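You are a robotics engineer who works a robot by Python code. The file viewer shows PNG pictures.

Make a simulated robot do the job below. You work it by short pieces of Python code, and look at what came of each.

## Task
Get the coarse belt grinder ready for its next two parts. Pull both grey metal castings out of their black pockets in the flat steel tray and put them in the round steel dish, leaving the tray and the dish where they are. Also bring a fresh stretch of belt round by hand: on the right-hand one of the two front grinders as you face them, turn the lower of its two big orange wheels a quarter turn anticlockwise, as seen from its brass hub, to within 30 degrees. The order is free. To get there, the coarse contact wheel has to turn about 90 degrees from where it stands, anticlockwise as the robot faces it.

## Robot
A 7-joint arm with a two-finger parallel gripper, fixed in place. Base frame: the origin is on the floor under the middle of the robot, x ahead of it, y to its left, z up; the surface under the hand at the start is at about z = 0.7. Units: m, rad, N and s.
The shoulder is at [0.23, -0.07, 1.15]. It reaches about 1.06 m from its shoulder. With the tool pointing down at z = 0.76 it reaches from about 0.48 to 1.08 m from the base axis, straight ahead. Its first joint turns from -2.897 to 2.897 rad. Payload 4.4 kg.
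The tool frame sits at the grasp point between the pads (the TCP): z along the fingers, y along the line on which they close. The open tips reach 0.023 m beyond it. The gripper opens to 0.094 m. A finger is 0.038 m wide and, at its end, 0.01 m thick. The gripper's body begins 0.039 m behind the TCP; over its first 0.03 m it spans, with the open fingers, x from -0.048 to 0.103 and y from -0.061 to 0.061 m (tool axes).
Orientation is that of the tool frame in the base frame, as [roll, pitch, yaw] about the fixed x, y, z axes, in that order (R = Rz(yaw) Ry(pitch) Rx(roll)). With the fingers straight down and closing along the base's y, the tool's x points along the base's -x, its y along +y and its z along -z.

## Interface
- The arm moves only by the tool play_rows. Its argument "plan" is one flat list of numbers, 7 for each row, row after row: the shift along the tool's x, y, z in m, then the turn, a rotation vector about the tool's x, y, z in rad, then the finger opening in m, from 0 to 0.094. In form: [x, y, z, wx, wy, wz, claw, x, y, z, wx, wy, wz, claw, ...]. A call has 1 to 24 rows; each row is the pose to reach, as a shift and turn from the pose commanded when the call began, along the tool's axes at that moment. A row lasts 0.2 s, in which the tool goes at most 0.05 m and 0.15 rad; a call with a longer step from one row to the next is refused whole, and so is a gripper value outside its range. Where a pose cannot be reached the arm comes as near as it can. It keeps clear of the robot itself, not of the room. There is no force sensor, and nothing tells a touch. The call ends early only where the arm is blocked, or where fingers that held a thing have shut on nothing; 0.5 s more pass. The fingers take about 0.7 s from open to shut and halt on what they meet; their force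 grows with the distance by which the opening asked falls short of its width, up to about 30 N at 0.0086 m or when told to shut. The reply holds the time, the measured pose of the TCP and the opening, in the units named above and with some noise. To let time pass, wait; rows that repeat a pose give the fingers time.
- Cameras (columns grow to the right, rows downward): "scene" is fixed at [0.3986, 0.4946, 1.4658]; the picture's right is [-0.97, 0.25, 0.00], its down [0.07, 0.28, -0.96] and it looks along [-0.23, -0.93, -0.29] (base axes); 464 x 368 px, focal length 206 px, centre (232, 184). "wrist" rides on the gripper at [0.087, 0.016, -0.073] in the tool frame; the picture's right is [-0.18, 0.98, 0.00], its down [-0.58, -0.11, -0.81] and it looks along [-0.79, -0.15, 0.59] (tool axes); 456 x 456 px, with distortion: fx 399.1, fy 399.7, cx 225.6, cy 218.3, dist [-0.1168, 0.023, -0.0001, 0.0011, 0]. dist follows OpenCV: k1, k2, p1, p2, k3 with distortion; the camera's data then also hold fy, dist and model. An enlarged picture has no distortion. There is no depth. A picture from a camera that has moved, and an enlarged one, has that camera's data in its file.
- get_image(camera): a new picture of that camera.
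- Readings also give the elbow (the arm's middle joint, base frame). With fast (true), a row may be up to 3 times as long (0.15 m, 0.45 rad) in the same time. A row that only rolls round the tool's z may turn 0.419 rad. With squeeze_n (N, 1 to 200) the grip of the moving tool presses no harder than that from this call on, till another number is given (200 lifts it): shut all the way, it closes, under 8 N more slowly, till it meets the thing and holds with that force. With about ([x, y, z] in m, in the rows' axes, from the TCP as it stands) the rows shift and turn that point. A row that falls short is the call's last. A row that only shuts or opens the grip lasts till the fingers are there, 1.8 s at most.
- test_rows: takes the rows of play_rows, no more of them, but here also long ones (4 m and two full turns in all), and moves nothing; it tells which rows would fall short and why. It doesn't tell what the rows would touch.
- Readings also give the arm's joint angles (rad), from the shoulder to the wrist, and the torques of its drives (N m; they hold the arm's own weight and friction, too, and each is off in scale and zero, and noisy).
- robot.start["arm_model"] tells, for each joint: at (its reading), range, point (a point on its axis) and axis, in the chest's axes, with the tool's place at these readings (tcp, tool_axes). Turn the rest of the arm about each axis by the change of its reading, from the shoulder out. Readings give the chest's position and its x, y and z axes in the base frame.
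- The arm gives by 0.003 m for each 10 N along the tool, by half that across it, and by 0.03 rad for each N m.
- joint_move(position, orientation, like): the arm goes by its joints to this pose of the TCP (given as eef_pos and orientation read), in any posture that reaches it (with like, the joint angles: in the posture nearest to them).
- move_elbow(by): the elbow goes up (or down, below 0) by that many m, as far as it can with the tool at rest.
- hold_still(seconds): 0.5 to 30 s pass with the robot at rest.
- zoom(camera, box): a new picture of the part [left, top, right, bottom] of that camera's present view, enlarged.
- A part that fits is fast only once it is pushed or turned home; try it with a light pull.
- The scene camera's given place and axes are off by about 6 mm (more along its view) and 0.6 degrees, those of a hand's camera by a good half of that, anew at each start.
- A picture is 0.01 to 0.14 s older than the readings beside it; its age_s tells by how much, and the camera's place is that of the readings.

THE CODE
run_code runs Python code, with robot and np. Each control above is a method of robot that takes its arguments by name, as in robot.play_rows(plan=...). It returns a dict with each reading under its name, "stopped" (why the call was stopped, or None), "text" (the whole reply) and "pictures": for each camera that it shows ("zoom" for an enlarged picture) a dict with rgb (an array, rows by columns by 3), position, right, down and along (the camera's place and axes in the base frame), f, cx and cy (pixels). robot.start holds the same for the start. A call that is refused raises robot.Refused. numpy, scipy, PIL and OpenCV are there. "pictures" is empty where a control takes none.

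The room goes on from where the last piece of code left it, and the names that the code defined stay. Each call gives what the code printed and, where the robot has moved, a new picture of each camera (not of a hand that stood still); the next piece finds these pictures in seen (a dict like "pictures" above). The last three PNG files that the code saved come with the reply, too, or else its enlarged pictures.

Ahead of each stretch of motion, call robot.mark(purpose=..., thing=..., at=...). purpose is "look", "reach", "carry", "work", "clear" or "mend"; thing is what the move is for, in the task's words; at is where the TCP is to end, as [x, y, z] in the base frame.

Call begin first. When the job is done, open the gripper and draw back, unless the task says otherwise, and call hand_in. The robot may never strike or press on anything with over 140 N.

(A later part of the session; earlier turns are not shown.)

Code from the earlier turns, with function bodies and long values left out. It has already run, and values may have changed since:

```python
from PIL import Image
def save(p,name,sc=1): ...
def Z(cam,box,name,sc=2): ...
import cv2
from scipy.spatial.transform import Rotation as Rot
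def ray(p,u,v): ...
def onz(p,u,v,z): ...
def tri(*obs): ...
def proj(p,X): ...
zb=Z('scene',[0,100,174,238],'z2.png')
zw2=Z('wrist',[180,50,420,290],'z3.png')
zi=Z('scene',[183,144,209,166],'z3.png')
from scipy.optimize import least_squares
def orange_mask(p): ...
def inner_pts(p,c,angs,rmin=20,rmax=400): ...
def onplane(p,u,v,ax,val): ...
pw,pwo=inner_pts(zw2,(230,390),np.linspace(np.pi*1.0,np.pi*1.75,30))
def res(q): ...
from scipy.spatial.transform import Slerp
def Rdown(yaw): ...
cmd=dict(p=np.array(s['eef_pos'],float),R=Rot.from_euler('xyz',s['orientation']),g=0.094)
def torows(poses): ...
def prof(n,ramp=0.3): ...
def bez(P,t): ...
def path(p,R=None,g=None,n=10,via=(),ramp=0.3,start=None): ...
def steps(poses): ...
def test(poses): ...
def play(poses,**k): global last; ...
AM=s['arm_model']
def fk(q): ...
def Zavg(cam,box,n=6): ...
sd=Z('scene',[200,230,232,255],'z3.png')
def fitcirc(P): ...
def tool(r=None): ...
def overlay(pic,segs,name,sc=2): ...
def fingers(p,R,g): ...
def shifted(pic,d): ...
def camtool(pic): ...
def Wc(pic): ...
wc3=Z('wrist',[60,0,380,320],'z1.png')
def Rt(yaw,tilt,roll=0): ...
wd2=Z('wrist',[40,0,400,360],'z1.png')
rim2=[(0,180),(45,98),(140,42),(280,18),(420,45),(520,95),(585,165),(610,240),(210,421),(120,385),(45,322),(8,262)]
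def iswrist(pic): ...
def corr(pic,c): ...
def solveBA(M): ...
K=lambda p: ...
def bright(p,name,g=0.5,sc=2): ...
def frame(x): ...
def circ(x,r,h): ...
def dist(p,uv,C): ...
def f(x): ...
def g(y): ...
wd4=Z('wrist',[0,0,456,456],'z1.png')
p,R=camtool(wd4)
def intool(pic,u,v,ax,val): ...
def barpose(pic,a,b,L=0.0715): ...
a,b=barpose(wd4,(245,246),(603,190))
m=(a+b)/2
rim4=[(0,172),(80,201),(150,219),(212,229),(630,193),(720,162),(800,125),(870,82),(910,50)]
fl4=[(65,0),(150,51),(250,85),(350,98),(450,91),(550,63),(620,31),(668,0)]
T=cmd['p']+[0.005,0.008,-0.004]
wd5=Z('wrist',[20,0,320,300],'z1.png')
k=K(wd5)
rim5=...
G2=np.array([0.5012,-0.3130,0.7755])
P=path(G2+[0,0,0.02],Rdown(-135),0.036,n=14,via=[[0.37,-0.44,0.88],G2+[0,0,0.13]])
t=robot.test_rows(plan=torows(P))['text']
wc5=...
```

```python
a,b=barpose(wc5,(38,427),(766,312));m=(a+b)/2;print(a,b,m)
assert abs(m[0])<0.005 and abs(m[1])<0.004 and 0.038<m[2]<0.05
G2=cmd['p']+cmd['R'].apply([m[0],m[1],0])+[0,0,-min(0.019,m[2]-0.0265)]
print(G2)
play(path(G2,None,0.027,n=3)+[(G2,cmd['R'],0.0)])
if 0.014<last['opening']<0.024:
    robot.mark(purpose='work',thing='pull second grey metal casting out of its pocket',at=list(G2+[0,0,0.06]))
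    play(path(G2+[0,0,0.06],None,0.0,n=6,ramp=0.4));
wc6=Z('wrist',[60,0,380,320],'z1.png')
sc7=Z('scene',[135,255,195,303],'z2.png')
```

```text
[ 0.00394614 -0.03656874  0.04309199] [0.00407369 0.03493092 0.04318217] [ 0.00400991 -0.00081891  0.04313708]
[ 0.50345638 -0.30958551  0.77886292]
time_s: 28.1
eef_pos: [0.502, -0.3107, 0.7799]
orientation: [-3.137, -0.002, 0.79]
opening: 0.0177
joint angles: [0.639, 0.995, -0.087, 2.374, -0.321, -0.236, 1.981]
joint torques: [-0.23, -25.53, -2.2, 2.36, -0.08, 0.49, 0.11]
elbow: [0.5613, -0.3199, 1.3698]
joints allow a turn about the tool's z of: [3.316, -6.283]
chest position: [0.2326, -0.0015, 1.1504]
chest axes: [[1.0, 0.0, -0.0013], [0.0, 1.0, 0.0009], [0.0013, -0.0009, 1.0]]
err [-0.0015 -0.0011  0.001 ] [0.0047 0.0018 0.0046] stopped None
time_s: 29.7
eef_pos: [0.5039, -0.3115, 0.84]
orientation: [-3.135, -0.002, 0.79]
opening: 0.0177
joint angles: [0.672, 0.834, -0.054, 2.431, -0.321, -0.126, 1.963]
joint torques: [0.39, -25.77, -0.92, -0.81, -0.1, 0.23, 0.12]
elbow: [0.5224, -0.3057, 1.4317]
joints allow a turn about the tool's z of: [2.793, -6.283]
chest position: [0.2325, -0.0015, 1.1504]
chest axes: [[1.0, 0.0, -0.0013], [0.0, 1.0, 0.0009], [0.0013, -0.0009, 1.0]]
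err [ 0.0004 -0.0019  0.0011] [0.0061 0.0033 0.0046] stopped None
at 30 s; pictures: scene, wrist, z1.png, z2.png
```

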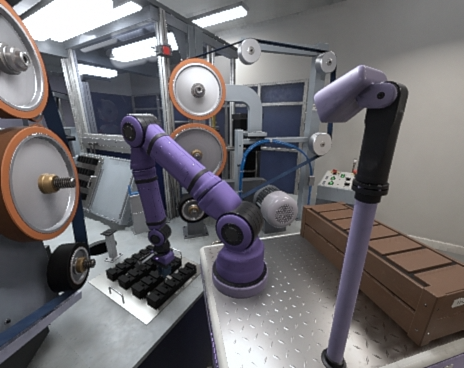

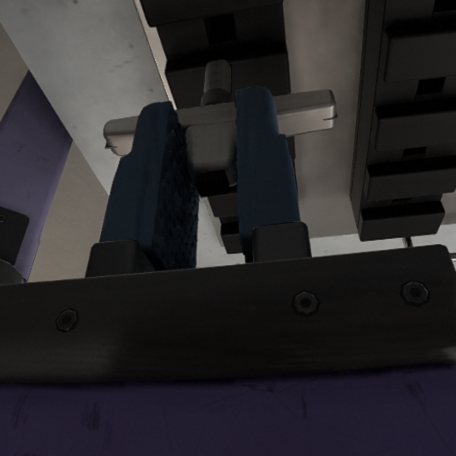

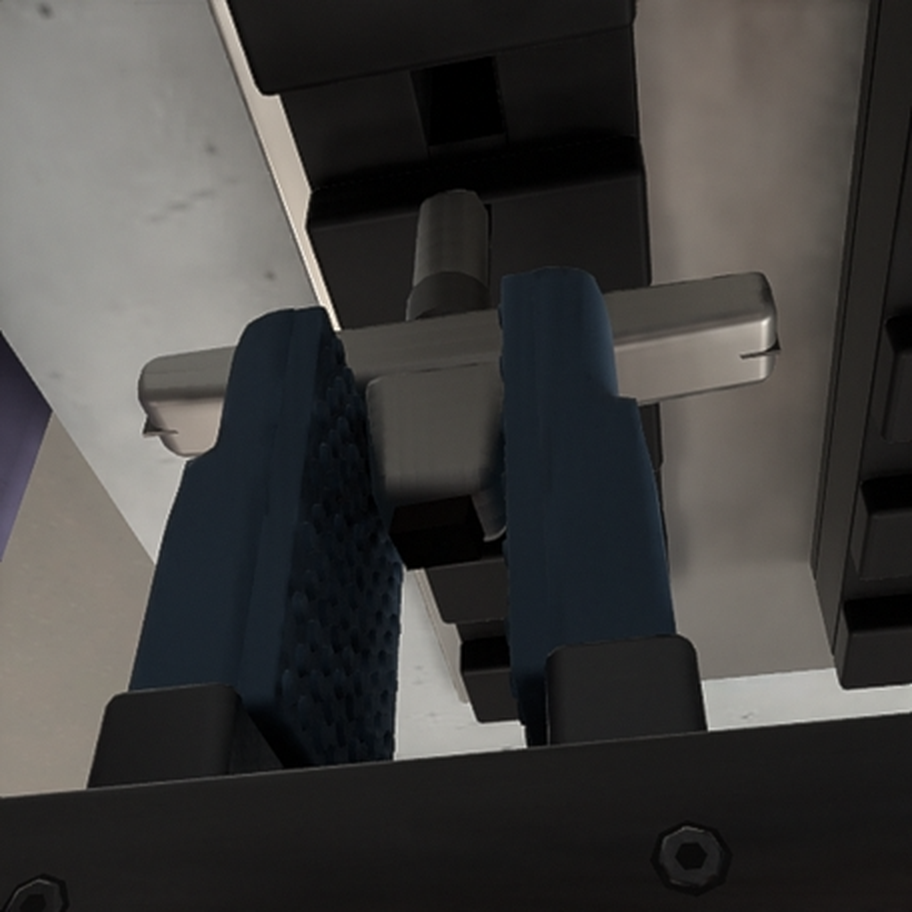

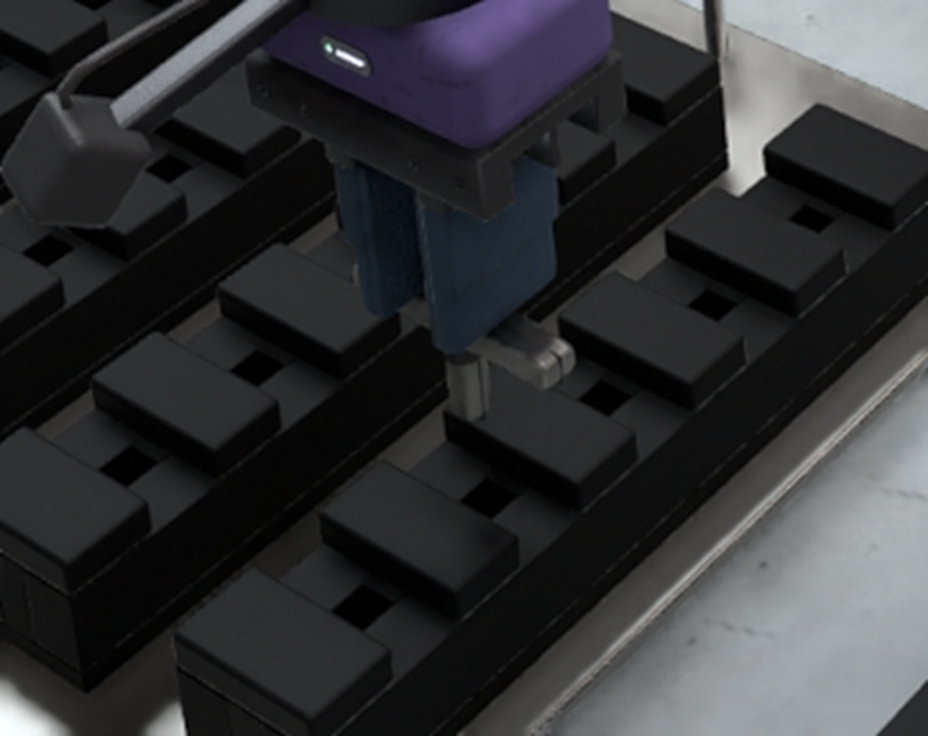

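```python
print(barpose(wc6,(176,432),(740,357)),intool(wc6,452,190,0,0.004),intool(wc3,468,174,0,0.005))
D=np.array([0.199,-0.551,0.712]);YD=-106
fd=np.array([np.cos(np.radians(YD)),np.sin(np.radians(YD)),0]);ld=np.cross([0,0,1],fd)
RD=Rt(YD,35)
T2=D-0.010*fd+0.010*ld-RD.apply([0.004,0.0,0.067]);print(T2)
P=path(T2+[0,0,0.012],RD,0.0,n=18,via=[[0.43,-0.41,0.88],T2+[0.01,-0.005,0.16],T2+[0,0,0.07]],ramp=0.35)
t=robot.test_rows(plan=torows(P))['text'];print(steps(P),t)
print(np.array([p+R.apply([0,0,0.067]) for p,R,g in P]).round(3))
if 'every row is in reach' in t:
    robot.mark(purpose='carry',thing='second grey metal casting to the round steel dish',at=list(T2))
    play(P)
    wd6=Z('wrist',[0,0,456,456],'z1.png');bright(wd6,'z1.png',0.7)
```

```text
(array([-0.00098305, -0.03581946,  0.02773138]), array([-0.00136332,  0.03567699,  0.02740168])) [0.004      0.00114923 0.06439608] [0.005      0.003619   0.06609024]
[ 0.22105847 -0.51035251  0.76917749]
(np.float64(0.0486370919106551), 0.06728701207759771) every row is in reach
[[ 0.501 -0.313  0.773]
 [ 0.494 -0.321  0.776]
 [ 0.482 -0.336  0.782]
 [ 0.462 -0.357  0.79 ]
 [ 0.435 -0.383  0.799]
 [ 0.399 -0.412  0.808]
 [ 0.358 -0.443  0.815]
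 [ 0.32  -0.471  0.818]
 [ 0.287 -0.493  0.816]
 [ 0.259 -0.511  0.808]
 [ 0.238 -0.525  0.796]
 [ 0.223 -0.534  0.78 ]
 [ 0.215 -0.54   0.764]
 [ 0.212 -0.543  0.75 ]
 [ 0.211 -0.545  0.74 ]
 [ 0.211 -0.546  0.732]
 [ 0.21  -0.547  0.728]
 [ 0.21  -0.547  0.726]]
time_s: 33.6
eef_pos: [0.2204, -0.5094, 0.782]
orientation: [3.14, 0.607, 1.29]
opening: 0.0177
joint angles: [0.728, 1.388, -0.75, 2.379, -0.26, -0.922, 1.279]
joint torques: [-0.56, -26.17, -10.41, 3.35, 0.56, -0.17, 0.15]
elbow: [0.5573, -0.4004, 1.2045]
joints allow a turn about the tool's z of: [4.189, -5.236]
chest position: [0.2324, -0.0018, 1.1504]
chest axes: [[1.0, -0.0001, -0.0011], [0.0001, 1.0, 0.0011], [0.0011, -0.0011, 1.0]]
err [-0.0007  0.001   0.0008] [ 0.0034 -0.0023 -0.0006] stopped None
at 34 s; pictures: scene, wrist, z1.png
```

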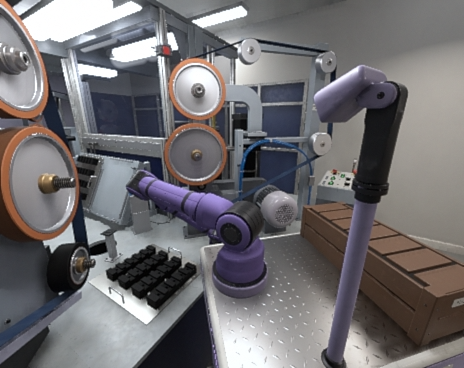

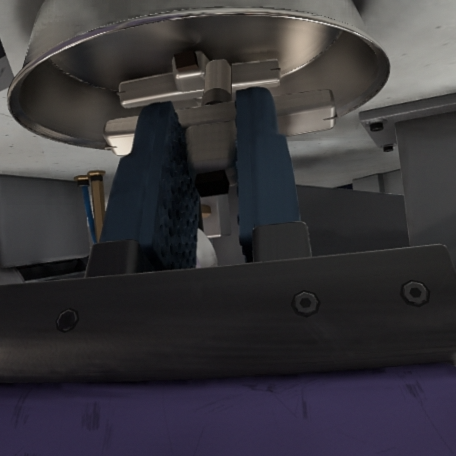

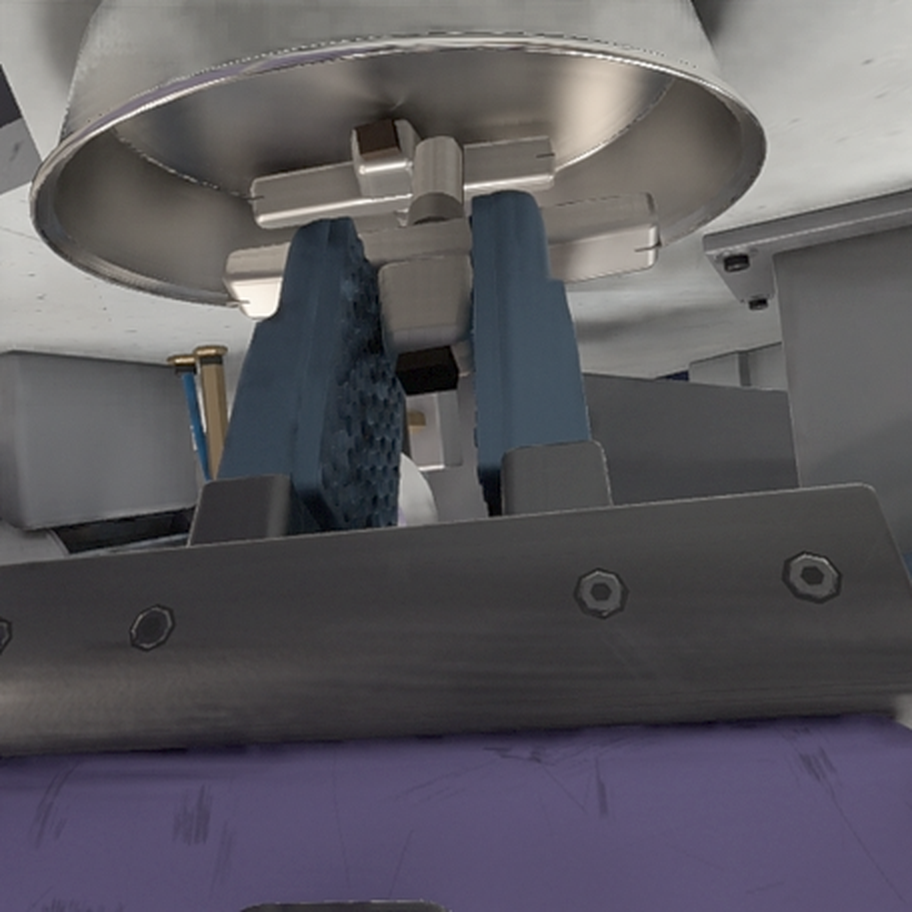

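```python
print('floor',tri((K(wd6),395/2,107/2),(K(wd5),544/2,293/2)))
p,R=camtool(wd6);q=intool(wd6,438,137,0,0.004);print('peg',q,p+R.apply(q))
refW2=Zavg('scene',[160,120,232,190],10)
pa,pao=inner_pts(zb,(115,220),np.linspace(0,2*np.pi,60),rmin=60)
def circres(q,obs):
    n=np.array([np.cos(q[4]),np.sin(q[4]),0]);out=[]
    for p,P in obs:
        for u,v in P:
            o,d=ray(p,u,v);X=o+d*((q[:3]-o)@n)/(d@n);out.append(np.linalg.norm(X-q[:3])-q[3])
    return np.array(out)
r=least_squares(circres,[0.81,-0.27,1.275,0.16,0],args=([(K(zb),pa),(K(zw2),pw)],),loss='soft_l1',f_scale=0.001);print('A',r.x,np.median(abs(r.fun)));A5=r.x
pb,pbo=inner_pts(refW2,(232,185),np.linspace(0,2*np.pi,90),rmin=60)
r=least_squares(lambda x:circres(np.r_[x[:3],A5[3],x[3]],[(K(refW2),pb)]),[0.3,-0.74,1.27,np.pi/2],loss='soft_l1',f_scale=0.001);print('B',r.x,np.degrees(r.x[3]),np.median(abs(r.fun)))
def enh(p,name,s1=1.0,s2=12,gain=12):
    a=np.asarray(p['rgb'],np.float32).mean(2);d=cv2.GaussianBlur(a,(0,0),s1)-cv2.GaussianBlur(a,(0,0),s2)
    Image.fromarray(cv2.resize(np.clip(128+gain*d,0,255).astype(np.uint8),None,fx=2,fy=2)).save(name)
enh(refW2,'z1.png');save(refW2,'z2.png',2)
```

```text
floor (array([ 0.1994, -0.5498,  0.7135]), [0.0004, 0.0004])
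peg [0.004      0.00127071 0.06434067] [ 0.21104106 -0.54362413  0.72604885]
A [ 0.80940462 -0.26600064  1.27184726  0.15699503 -0.03069999] 0.0003603125978672017
B [ 0.30528493 -0.69258268  1.27232605  1.61071242] 92.2870237918734 0.00023131842831249083
at 34 s; pictures: z1.png, z2.png
```

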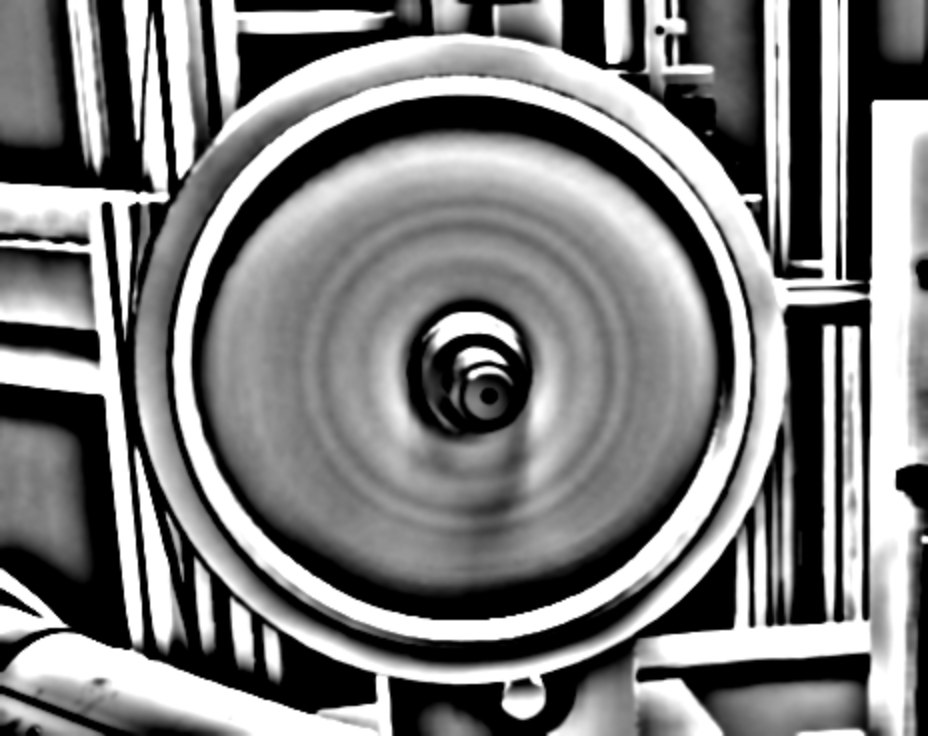

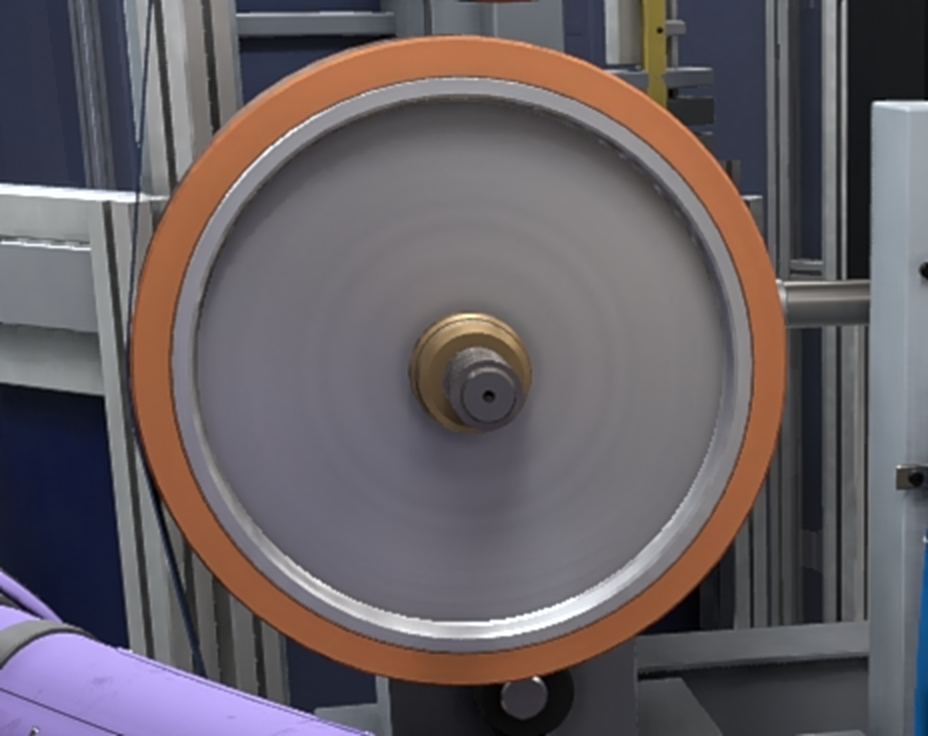

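```python
Pprev=P
T=cmd['p']+[0,0,-0.0115]
robot.mark(purpose='carry',thing='second grey metal casting to the round steel dish',at=list(T))
play(path(T,None,0.0,n=4))
U=T+[0.012,0.04,0.065]
robot.mark(purpose='clear',thing='second grey metal casting in the dish',at=list(U))
play([(T,cmd['R'],0.034)]+path(U,None,0.05,n=5,via=[T+[0.002,0.008,0.035]],start=(T,cmd['R'],0.034)))
wd7=Z('wrist',[0,0,456,456],'z1.png');bright(wd7,'z1.png',0.7)
bright(robot.get_image(camera='wrist')['pictures']['wrist'],'z2.png',0.7)
```

```text
time_s: 34.6
eef_pos: [0.2215, -0.5116, 0.7705]
orientation: [3.139, 0.611, 1.289]
opening: 0.0177
joint angles: [0.73, 1.41, -0.737, 2.36, -0.239, -0.922, 1.278]
joint torques: [0.13, -25.78, -9.79, 3.24, 0.61, -0.05, 0.12]
elbow: [0.5565, -0.4021, 1.1921]
joints allow a turn about the tool's z of: [4.189, -5.236]
chest position: [0.2324, -0.0017, 1.1504]
chest axes: [[1.0, 0.0, -0.0011], [0.0, 1.0, 0.0011], [0.0011, -0.0011, 1.0]]
err [ 0.0004 -0.0012  0.0008] [-0.0007 -0.002  -0.0011] stopped None
time_s: 36.7
eef_pos: [0.2332, -0.471, 0.835]
orientation: [-3.137, 0.608, 1.293]
opening: 0.0511
joint angles: [0.656, 1.274, -0.784, 2.532, -0.276, -0.937, 1.253]
joint torques: [-0.32, -24.39, -9.25, 2.7, 0.51, -0.03, 0.16]
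elbow: [0.5748, -0.3699, 1.2559]
joints allow a turn about the tool's z of: [4.189, -2.094]
chest position: [0.2324, -0.0016, 1.1504]
chest axes: [[1.0, 0.0, -0.0011], [0.0, 1.0, 0.001], [0.0011, -0.001, 1.0]]
err [ 0.0001 -0.0006  0.0003] [ 0.0038  0.0028 -0.0012] stopped None
at 37 s; pictures: scene, wrist, z1.png, z2.png
```

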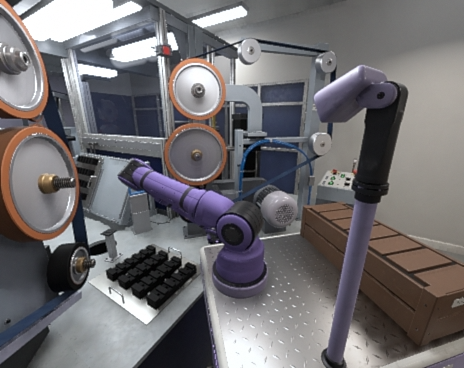

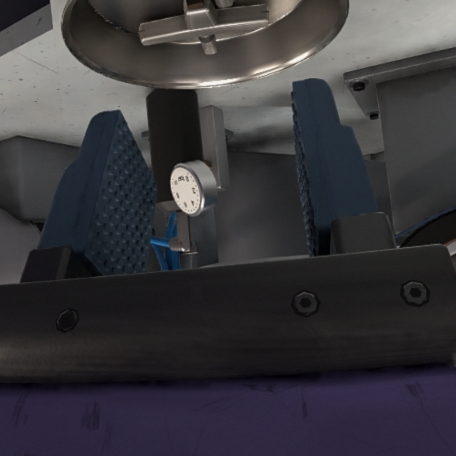

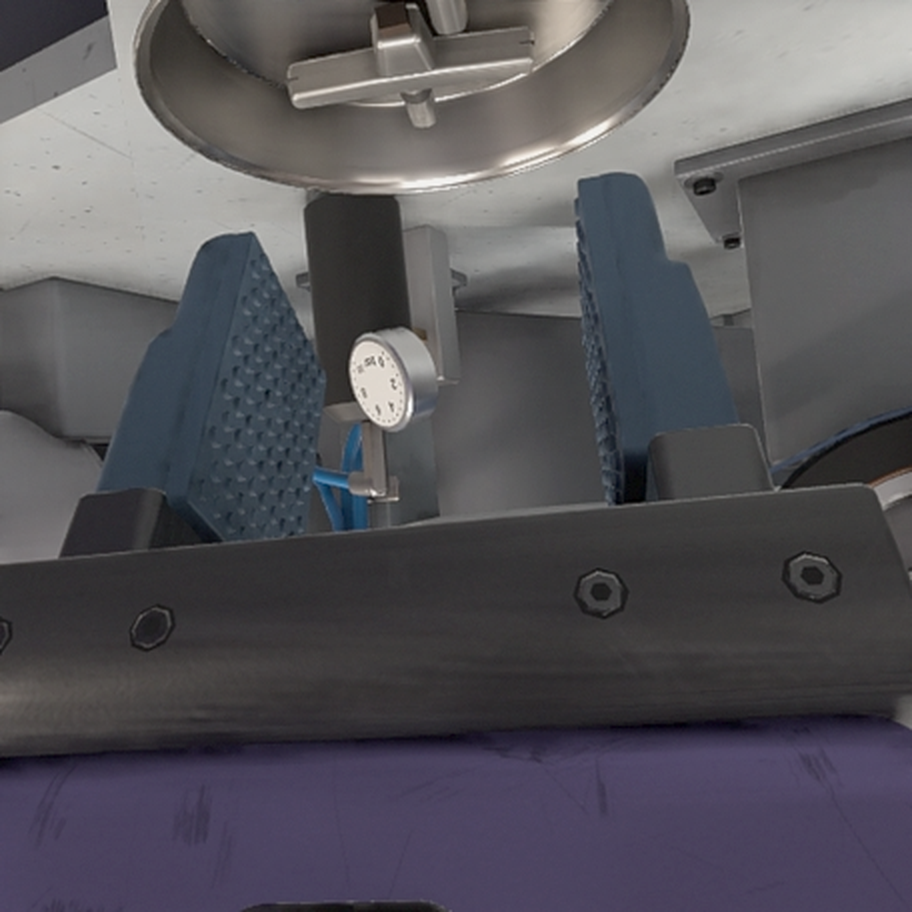

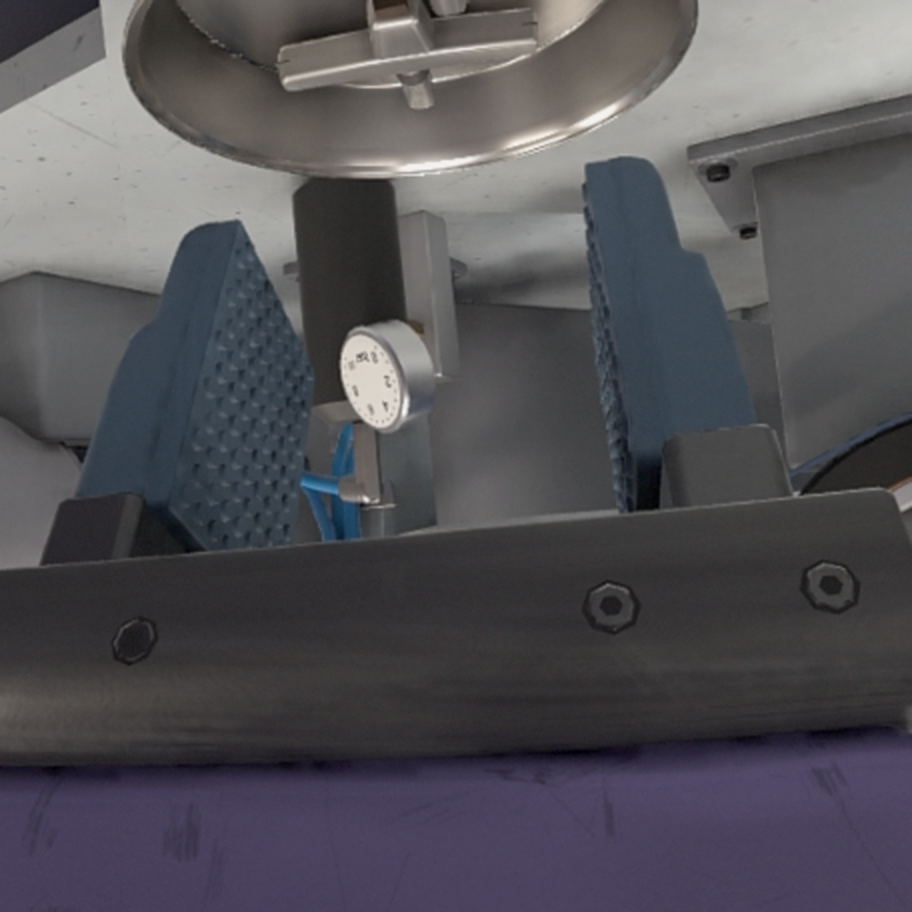

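```python
k=K(wd7)
print('dish',fitcirc([onz(k,u/2,v/2,0.743)[:2] for u,v in[(132,55),(155,115),(220,162),(300,186),(400,193),(500,179),(600,139),(665,85),(690,20)]]),'peg2',onz(k,451/2,33/2,0.726))
print('bolt',tri((k,704/2,191/2),(K(sd),199/2,88/2),(K(wd6),737/2,266/2),(K(wd2),818/2,472/2)))
LO,HI=np.array(AM['range']).T
def jac(q):
    p,R,_=fk(q);J=np.zeros((6,7))
    for i in range(7):
        d=np.zeros(7);d[i]=1e-5;p2,R2,_=fk(q+d);J[:3,i]=(p2-p)/1e-5;J[3:,i]=Rot.from_matrix(R2@R.T).as_rotvec()/1e-5
    return J
def ik(q,p,R,it=30):
    q=np.array(q,float)
    for _ in range(it):
        p0,R0_,_=fk(q);e=np.r_[p-p0,(R*Rot.from_matrix(R0_).inv()).as_rotvec()]
        if np.linalg.norm(e)<1e-5: break
        J=jac(q);dq=J.T@np.linalg.solve(J@J.T+1e-5*np.eye(6),e);q=np.clip(q+dq*min(1,0.2/abs(dq).max()),LO,HI)
    return q,np.linalg.norm(e)
q=[0.672,0.834,-0.054,2.431,-0.321,-0.126,1.963]
for p,R,g in Pprev: q,e=ik(q,p,R)
print('model',q.round(3),'real [0.728, 1.388, -0.75, 2.379, -0.26, -0.922, 1.279]')
qn=np.array(last['joint angles']);RW=Rt(-90,90);PW=np.array([0.305,-0.565,1.272])
P=path(PW,RW,0.07,n=16,via=[[0.25,-0.57,1.02]])
q=qn
for p,R,g in P:
    q,e=ik(q,p,R);print(p.round(3),q.round(2),fk(q)[2][3].round(3),round(e,4))
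print(robot.test_rows(plan=torows(P)))
```

```text
dish (array([ 0.1994, -0.5511]), np.float64(0.0737), np.float64(0.0007)) peg2 [ 0.20914175 -0.55601787  0.726     ]
bolt (array([ 0.2562, -0.786 ,  0.7144]), [0.0007, 0.0002, 0.0004, 0.0005])
model [ 0.731  1.383 -0.742  2.376 -0.248 -0.915  1.264] real [0.728, 1.388, -0.75, 2.379, -0.26, -0.922, 1.279]
[ 0.233 -0.472  0.838] [ 0.65  1.27 -0.79  2.53 -0.27 -0.94  1.25] [ 0.573 -0.37   1.257] 0.0
[ 0.234 -0.478  0.849] [ 0.64  1.26 -0.81  2.54 -0.26 -0.95  1.24] [ 0.575 -0.365  1.264] 0.0
[ 0.236 -0.486  0.866] [ 0.62  1.24 -0.84  2.55 -0.25 -0.96  1.23] [ 0.577 -0.358  1.275] 0.0
[ 0.239 -0.498  0.891] [ 0.6   1.21 -0.89  2.56 -0.24 -0.97  1.21] [ 0.58  -0.347  1.29 ] 0.0
[ 0.243 -0.511  0.924] [ 0.56  1.17 -0.95  2.57 -0.22 -0.99  1.19] [ 0.583 -0.332  1.31 ] 0.0058
[ 0.248 -0.524  0.961] [ 0.52  1.12 -1.02  2.57 -0.21 -1.    1.16] [ 0.586 -0.314  1.331] 0.018
[ 0.253 -0.535  0.998] [ 0.47  1.08 -1.09  2.57 -0.19 -1.01  1.13] [ 0.587 -0.295  1.352] 0.0265
[ 0.26  -0.544  1.037] [ 0.42  1.04 -1.17  2.57 -0.18 -1.02  1.1 ] [ 0.588 -0.274  1.372] 0.031
[ 0.266 -0.551  1.076] [ 0.37  1.   -1.25  2.57 -0.17 -1.03  1.07] [ 0.587 -0.251  1.392] 0.031
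[ 0.274 -0.557  1.117] [ 0.31  0.96 -1.33  2.57 -0.17 -1.03  1.04] [ 0.585 -0.227  1.41 ] 0.0258
[ 0.281 -0.562  1.158] [ 0.25  0.92 -1.42  2.57 -0.16 -1.03  1.01] [ 0.583 -0.202  1.427] 0.015
[ 0.289 -0.564  1.199] [ 0.18  0.89 -1.51  2.57 -0.16 -1.02  0.98] [ 0.58  -0.177  1.441] 0.0
[ 0.296 -0.565  1.23 ] [ 0.13  0.87 -1.58  2.55 -0.16 -1.02  0.96] [ 0.578 -0.158  1.45 ] 0.0
[ 0.301 -0.565  1.253] [ 0.09  0.86 -1.63  2.54 -0.16 -1.01  0.95] [ 0.577 -0.144  1.455] 0.0
[ 0.304 -0.565  1.267] [ 0.07  0.86 -1.66  2.53 -0.16 -1.01  0.95] [ 0.576 -0.136  1.458] 0.0
[ 0.305 -0.565  1.272] [ 0.06  0.85 -1.67  2.53 -0.16 -1.01  0.95] [ 0.576 -0.133  1.458] 0.0
{'stopped': None, 'text': 'would fall short: row 5, 6, 7, 8, 9, 10, 11, 12, 13, 14, 15, 16 (row 5: joint 4 at its end (1 is at the shoulder); short by 0.024 m and 0.052 rad; another posture of the arm reaches the last pose)', 'would fall short': 'row 5, 6, 7, 8, 9, 10, 11, 12, 13, 14, 15, 16 (row 5: joint 4 at its end (1 is at the shoulder); short by 0.024 m and 0.052 rad; another posture of the arm reaches the last pose)', 'pictures': {}}
at 37 s; pictures: scene, wrist
```

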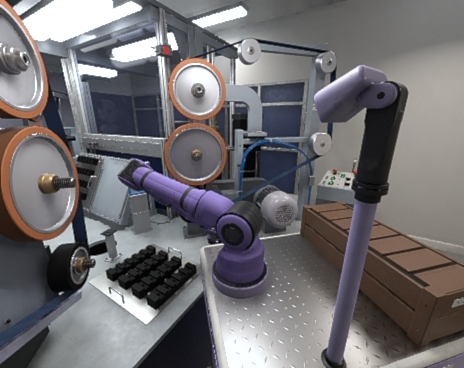

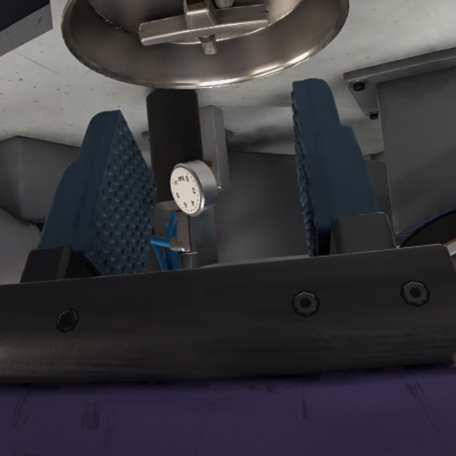

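```python
SH=np.array([0.231,-0.071,1.15]);PW=np.array([0.305,-0.575,1.272])
w0=cmd['p']-cmd['R'].apply([0,0,0.177])-SH;w1=PW-RW.apply([0,0,0.177])-SH
sl=Slerp([0,1],Rot.concatenate([cmd['R'],RW]));P=[]
for t in prof(16):
    t=min(t,1);w=(1-t)*w0+t*w1;w*=((1-t)*np.linalg.norm(w0)+t*np.linalg.norm(w1)+0.004*np.sin(np.pi*t))/np.linalg.norm(w)
    P.append((SH+w+sl(t).apply([0,0,0.177]),sl(t),0.05+0.025*t))
q=qn
for p,R,g in P:
    q,e=ik(q,p,R);print(p.round(3),q.round(2),fk(q)[2][3].round(3),round(e,4))
t=robot.test_rows(plan=torows(P))['text'];print(steps(P),t)
if 'every row is in reach' in t:
    robot.mark(purpose='reach',thing="hub of the right-hand front grinder's lower orange wheel",at=[0.305,-0.68,1.272])
    play(P)
    ww1=Zavg('wrist',[0,0,456,456],3);bright(ww1,'z1.png',0.8)
    sw1=Z('scene',[160,120,240,184],'z2.png')
```

```text
[ 0.234 -0.473  0.838] [ 0.65  1.27 -0.79  2.53 -0.27 -0.94  1.25] [ 0.573 -0.37   1.257] 0.0
[ 0.235 -0.481  0.847] [ 0.64  1.26 -0.81  2.53 -0.26 -0.94  1.25] [ 0.574 -0.366  1.263] 0.0
[ 0.238 -0.494  0.863] [ 0.62  1.24 -0.84  2.53 -0.25 -0.94  1.23] [ 0.577 -0.359  1.274] 0.0
[ 0.243 -0.511  0.887] [ 0.6   1.21 -0.88  2.52 -0.24 -0.94  1.22] [ 0.579 -0.348  1.29 ] 0.0
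[ 0.249 -0.532  0.92 ] [ 0.56  1.17 -0.95  2.52 -0.23 -0.94  1.2 ] [ 0.582 -0.333  1.31 ] 0.0
[ 0.256 -0.55   0.959] [ 0.52  1.12 -1.02  2.51 -0.22 -0.94  1.17] [ 0.584 -0.315  1.332] 0.0
[ 0.263 -0.566  0.999] [ 0.48  1.08 -1.09  2.51 -0.21 -0.94  1.14] [ 0.585 -0.296  1.354] 0.0
[ 0.27  -0.577  1.041] [ 0.43  1.03 -1.17  2.51 -0.2  -0.94  1.11] [ 0.585 -0.275  1.375] 0.0
[ 0.277 -0.585  1.084] [ 0.37  0.99 -1.25  2.51 -0.19 -0.94  1.08] [ 0.584 -0.252  1.395] 0.0
[ 0.283 -0.589  1.127] [ 0.32  0.95 -1.33  2.5  -0.19 -0.95  1.05] [ 0.582 -0.228  1.413] 0.0
[ 0.29  -0.589  1.169] [ 0.25  0.91 -1.42  2.5  -0.18 -0.96  1.02] [ 0.58  -0.204  1.429] 0.0
[ 0.296 -0.586  1.208] [ 0.19  0.89 -1.5   2.5  -0.17 -0.97  0.99] [ 0.579 -0.181  1.441] 0.0
[ 0.3   -0.582  1.236] [ 0.15  0.87 -1.57  2.5  -0.17 -0.99  0.98] [ 0.577 -0.164  1.448] 0.0
[ 0.303 -0.578  1.256] [ 0.11  0.87 -1.61  2.51 -0.16 -1.    0.96] [ 0.577 -0.152  1.453] 0.0
[ 0.304 -0.576  1.268] [ 0.09  0.86 -1.64  2.51 -0.16 -1.    0.96] [ 0.576 -0.145  1.455] 0.0
[ 0.305 -0.575  1.272] [ 0.09  0.86 -1.65  2.51 -0.16 -1.01  0.96] [ 0.576 -0.142  1.456] 0.0
(np.float64(0.04420340240974485), 0.08892263513260579) every row is in reach
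time_s: 40.3
eef_pos: [0.3057, -0.5738, 1.2713]
orientation: [-2.311, 1.565, 2.404]
opening: 0.0729
joint angles: [0.091, 0.867, -1.656, 2.508, -0.173, -1.012, 0.965]
joint torques: [0.42, -17.45, -10.6, -7.4, 0.82, -0.62, 0.09]
elbow: [0.5768, -0.1413, 1.452]
joints allow a turn about the tool's z of: [2.967, -5.411]
chest position: [0.2324, -0.0013, 1.1504]
chest axes: [[1.0, 0.0, -0.0012], [0.0, 1.0, 0.0007], [0.0012, -0.0007, 1.0]]
err [ 0.0007  0.0012 -0.0007] [0.0039 0.0043 0.0026] stopped None
at 40 s; pictures: scene, wrist, z1.png, z2.png
```

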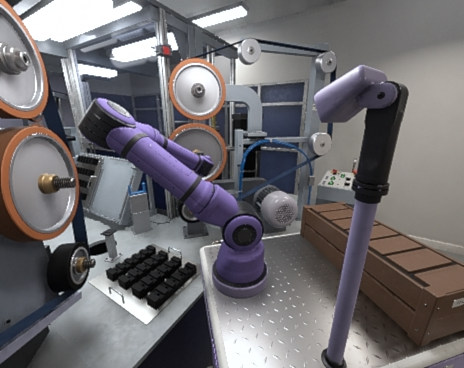

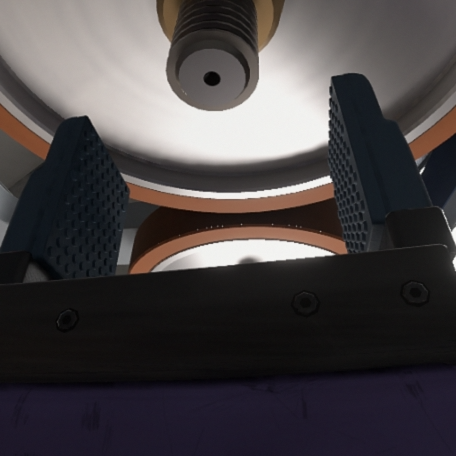

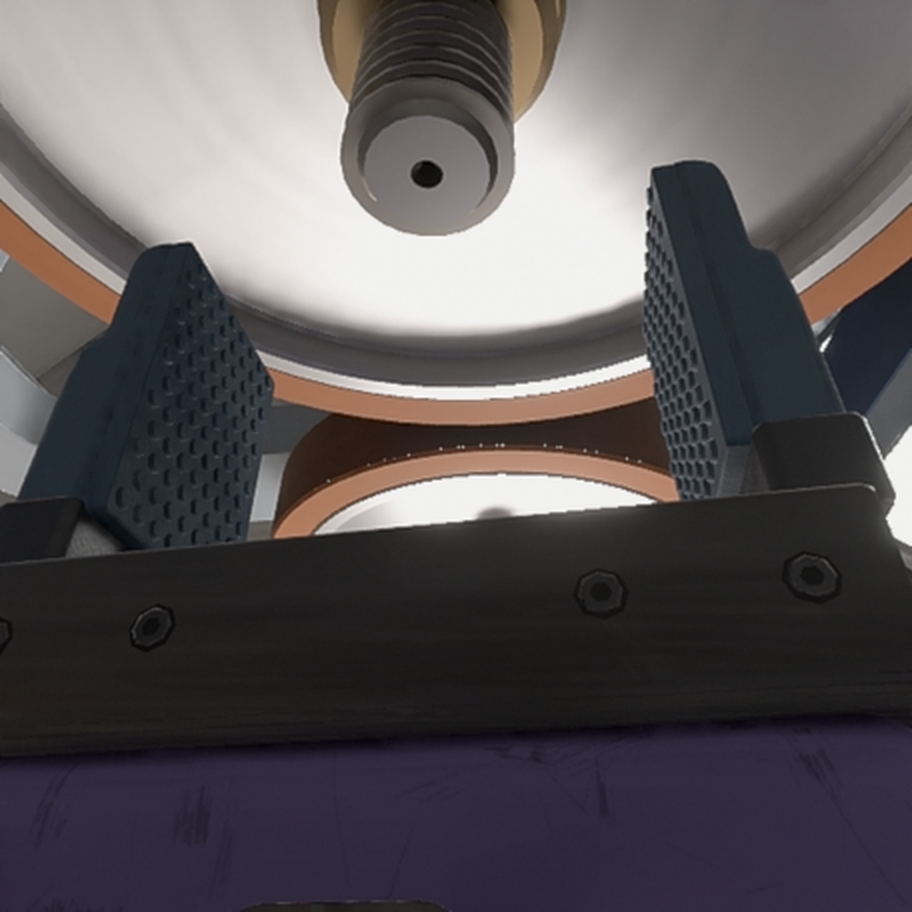

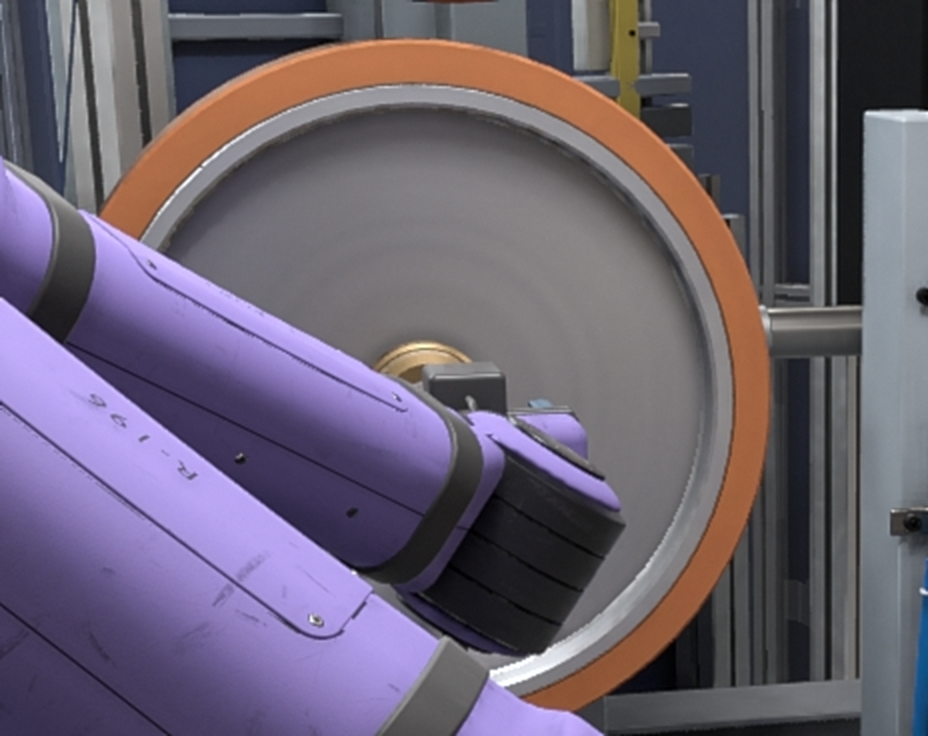

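```python
E,e=tri((K(ww1),427/2,174/2),(K(zi),539/2,452/2));p,R=camtool(ww1);print('end',E,e,R.inv().apply(E-p))
pw1,_=inner_pts(ww1,(215,100),np.r_[np.linspace(0.05,0.22,5),np.linspace(0.7,2.25,25),np.linspace(2.87,3.1,5)],rmin=60,rmax=260)
print(pw1.round(0)[::4])
r=least_squares(circres,[0.305,-0.70,1.272,0.157,np.pi/2],args=([(K(refW2),pb),(K(ww1),pw1)],),loss='soft_l1',f_scale=0.001);print('B',r.x,np.degrees(r.x[4]),np.median(abs(r.fun)),r.fun[-35:].round(4));B5=r.x
for uv in[(341,160),(515,150),(432,236)]: print(onplane(K(ww1),uv[0]/2,uv[1]/2,1,E[1]-0.006))
wh1=Zavg('wrist',[140,0,300,160],6);bright(wh1,'z1.png',0.6);enh(wh1,'z2.png',1,10,10)
ww1=Zavg('wrist',[0,0,456,456],6);enh(ww1,'z3.png',0.7,5,15)
```

```text
end [ 0.3026 -0.6333  1.2711] [0.0004, 0.0004] [-0.00025219 -0.00223985  0.05852043]
[[445. 112.]
 [407. 143.]
 [292. 196.]
 [260. 201.]
 [232. 202.]
 [205. 200.]
 [179. 196.]
 [152. 189.]
 [ 33. 129.]]
B [ 0.30445293 -0.69949123  1.27124205  0.15802137  1.62465938] 93.08612569100448 0.000364375530977179 [-0.0031 -0.0031 -0.0032 -0.0029 -0.0024 -0.      0.0001  0.0011  0.0012
  0.0019  0.0011  0.0011  0.0016  0.0019  0.0014  0.0012  0.0012  0.0011
  0.0003 -0.0005 -0.     -0.0003 -0.0005 -0.0005 -0.0005  0.0001 -0.0008
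 -0.0007 -0.0008 -0.001  -0.     -0.0005  0.0001 -0.0006 -0.0008]
[ 0.28482955 -0.6393      1.26842178]
[ 0.32140598 -0.6393      1.27280697]
[ 0.29982639 -0.6393      1.29136704]
at 40 s; pictures: z1.png, z2.png, z3.png
```

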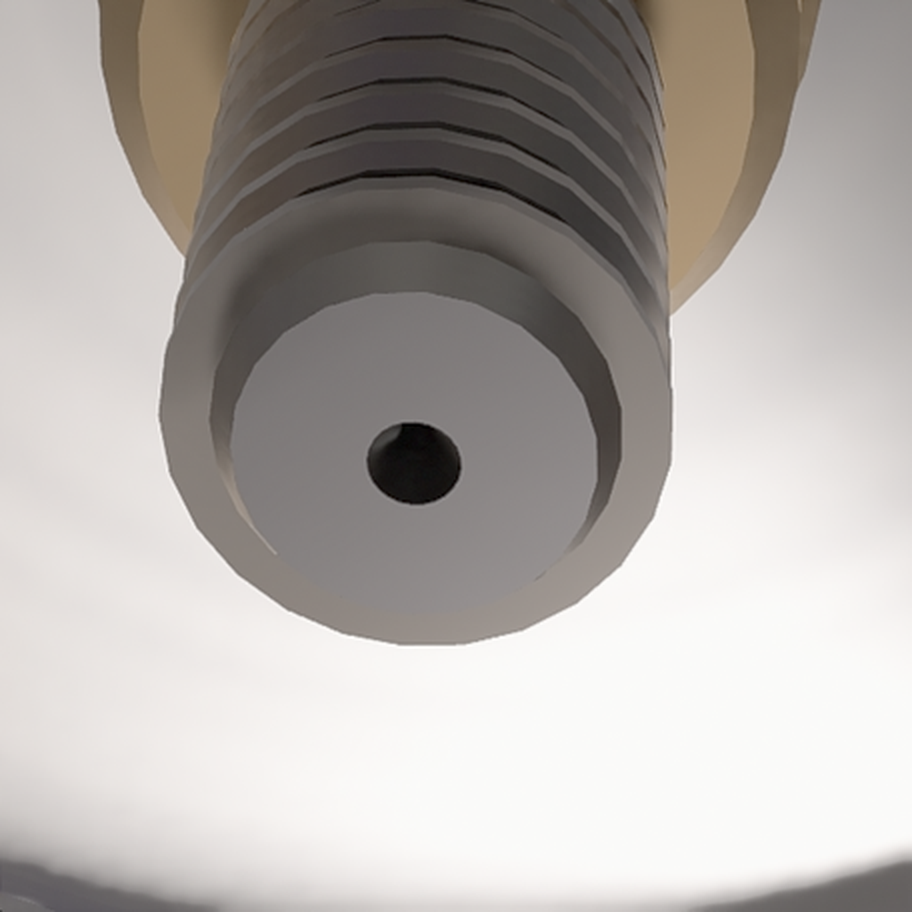

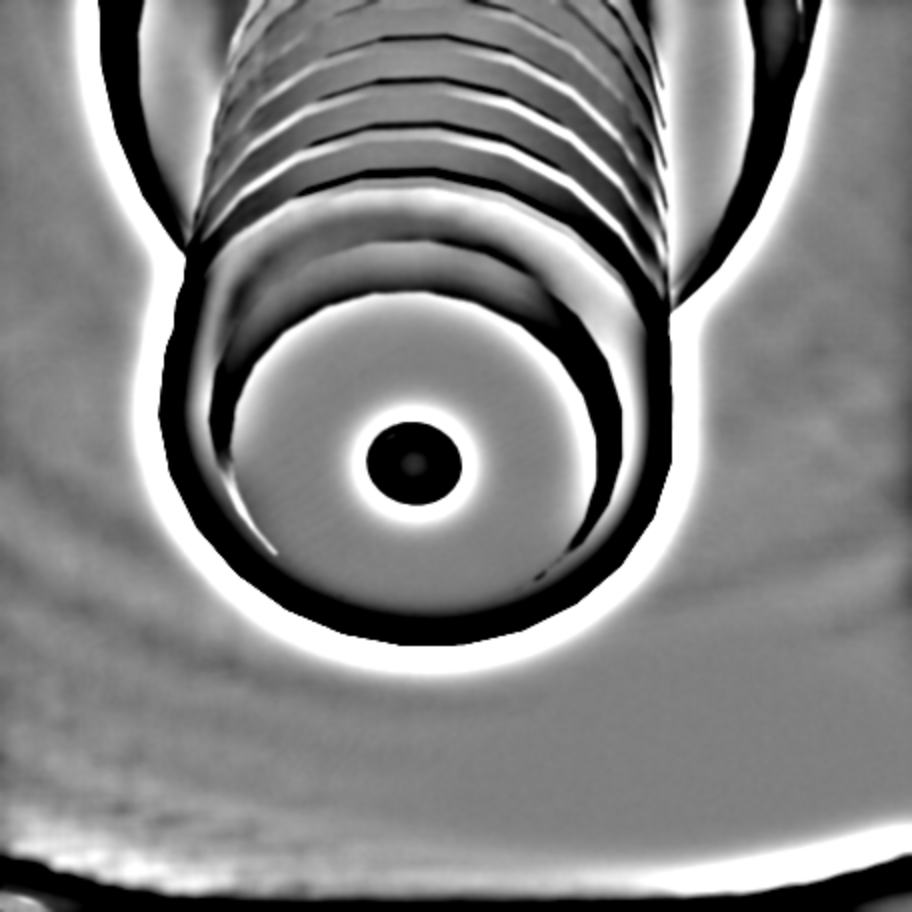

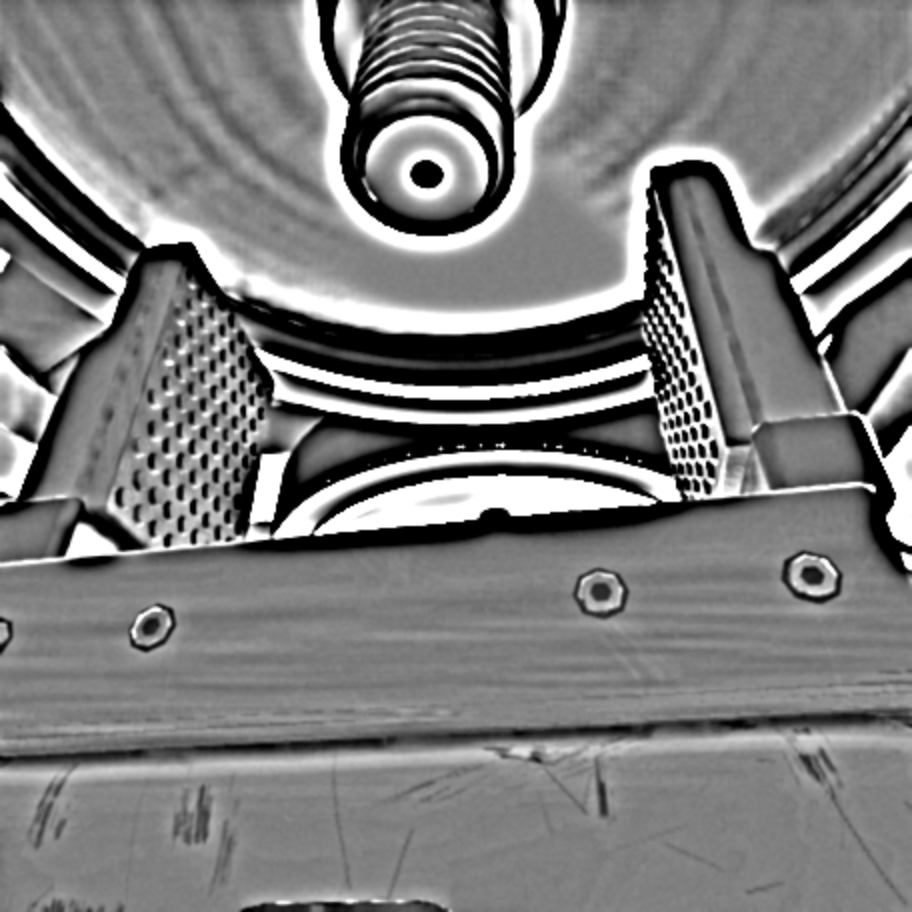

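```python
RW=Rt(-88.1,90);ax=RW.apply([0,0,1])
print(p-cmd['p'])
GW=E+0.024*ax
robot.mark(purpose='reach',thing="hub of the right-hand front grinder's lower orange wheel",at=list(GW))
play(path(GW,RW,0.056,n=6))
wh2=Zavg('wrist',[60,0,360,300],4);bright(wh2,'z1.png',0.6)
```

```text
[-0.00034453  0.00022765 -0.00100073]
time_s: 41.9
eef_pos: [0.306, -0.6573, 1.2729]
orientation: [-2.792, 1.567, 1.951]
opening: 0.0572
joint angles: [0.283, 0.888, -1.524, 2.313, -0.182, -0.99, 1.0]
joint torques: [-0.5, -20.84, -12.17, -7.04, 0.82, -0.52, 0.1]
elbow: [0.5665, -0.211, 1.4401]
joints allow a turn about the tool's z of: [2.967, -5.411]
chest position: [0.2324, -0.0015, 1.1504]
chest axes: [[1.0, 0.0, -0.0012], [0.0, 1.0, 0.0009], [0.0012, -0.0009, 1.0]]
err [ 0.0026 -0.      0.0018] [ 0.0035  0.0014 -0.0026] stopped None
at 42 s; pictures: scene, wrist, z1.png
```

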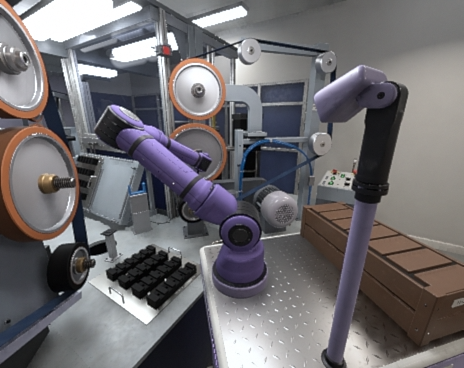

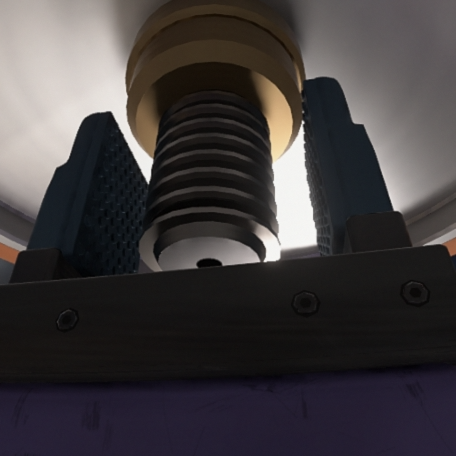

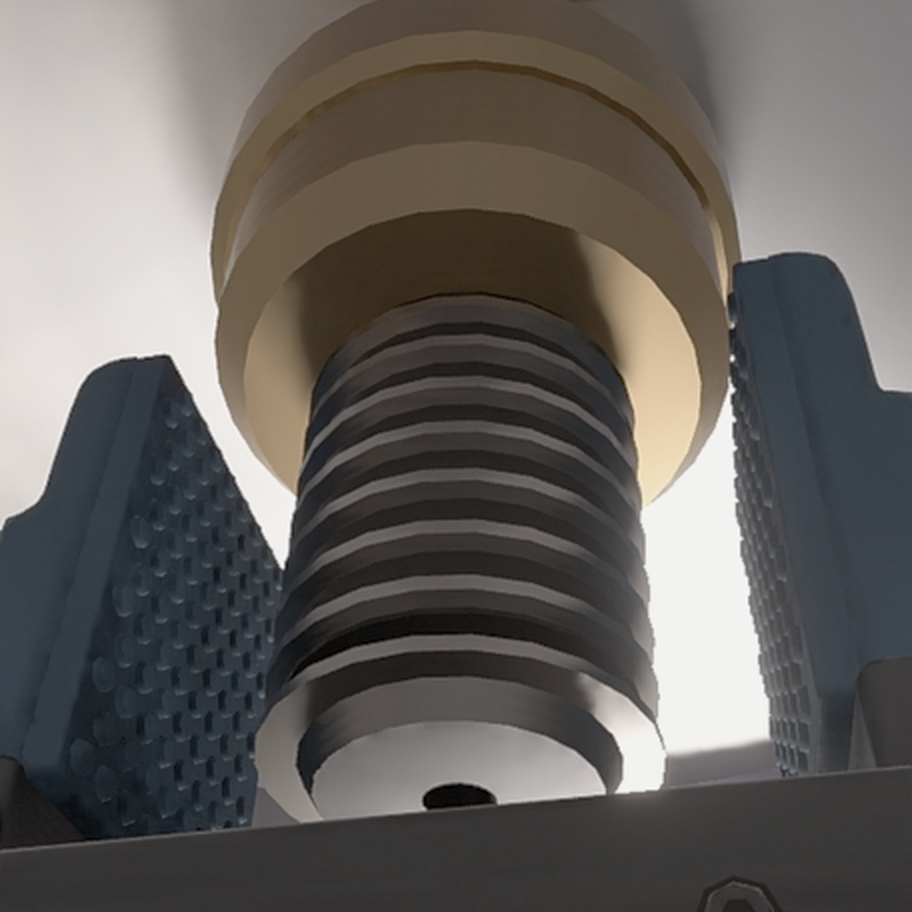

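```python
p,R=camtool(wh2);print(p,p-cmd['p'])
E2,e=tri((K(ww1),427/2,174/2),(K(wh2),460/2,797/2));print(E2,e,R.inv().apply(E2-p))
fr=[(243,375),(262,300),(330,243),(400,215),(470,208),(540,217),(620,252),(680,315),(702,385),(685,460),(650,502),(290,485),(257,435)]
for z in (0.024,0.028,0.032): print(z,fitcirc([intool(wh2,u,v,2,z)[:2] for u,v in fr]))
fr=[(310,790),(340,748),(400,727),(460,720),(530,730),(585,757),(606,788)]
for z in (-0.026,-0.024,-0.022): print(z,fitcirc([intool(wh2,u,v,2,z)[:2] for u,v in fr]),intool(wh2,460,797,2,z))
print(fitcirc([intool(wh1,u,v,2,0.0585)[:2] for u,v in[(231,450),(270,345),(410,292),(540,335),(598,455),(560,560),(275,553)]]))
```

```text
[ 0.30388177 -0.65761074  1.27214224] [ 0.00048604 -0.00032393  0.00104224]
[ 0.3027 -0.634   1.2716] [0.0002, 0.0002] [ 0.00060767 -0.00045841 -0.02363426]
0.024 (array([0.0032, 0.0004]), np.float64(0.0252), np.float64(0.0002))
0.028 (array([-0.0002, -0.0004]), np.float64(0.0262), np.float64(0.0003))
0.032 (array([-0.0036, -0.0011]), np.float64(0.0272), np.float64(0.0003))
-0.026 (array([0.0038, 0.    ]), np.float64(0.0126), np.float64(0.0001)) [ 0.00472986  0.00027118 -0.026     ]
-0.024 (array([ 0.0004, -0.0008]), np.float64(0.0132), np.float64(0.0001)) [ 0.00135161 -0.00049946 -0.024     ]
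-0.022 (array([-0.0031, -0.0015]), np.float64(0.0137), np.float64(0.0001)) [-0.00202664 -0.00127009 -0.022     ]
(array([-0.0004, -0.0018]), np.float64(0.013), np.float64(0.0001))
at 42 s; pictures: none, as the robot has not moved
```

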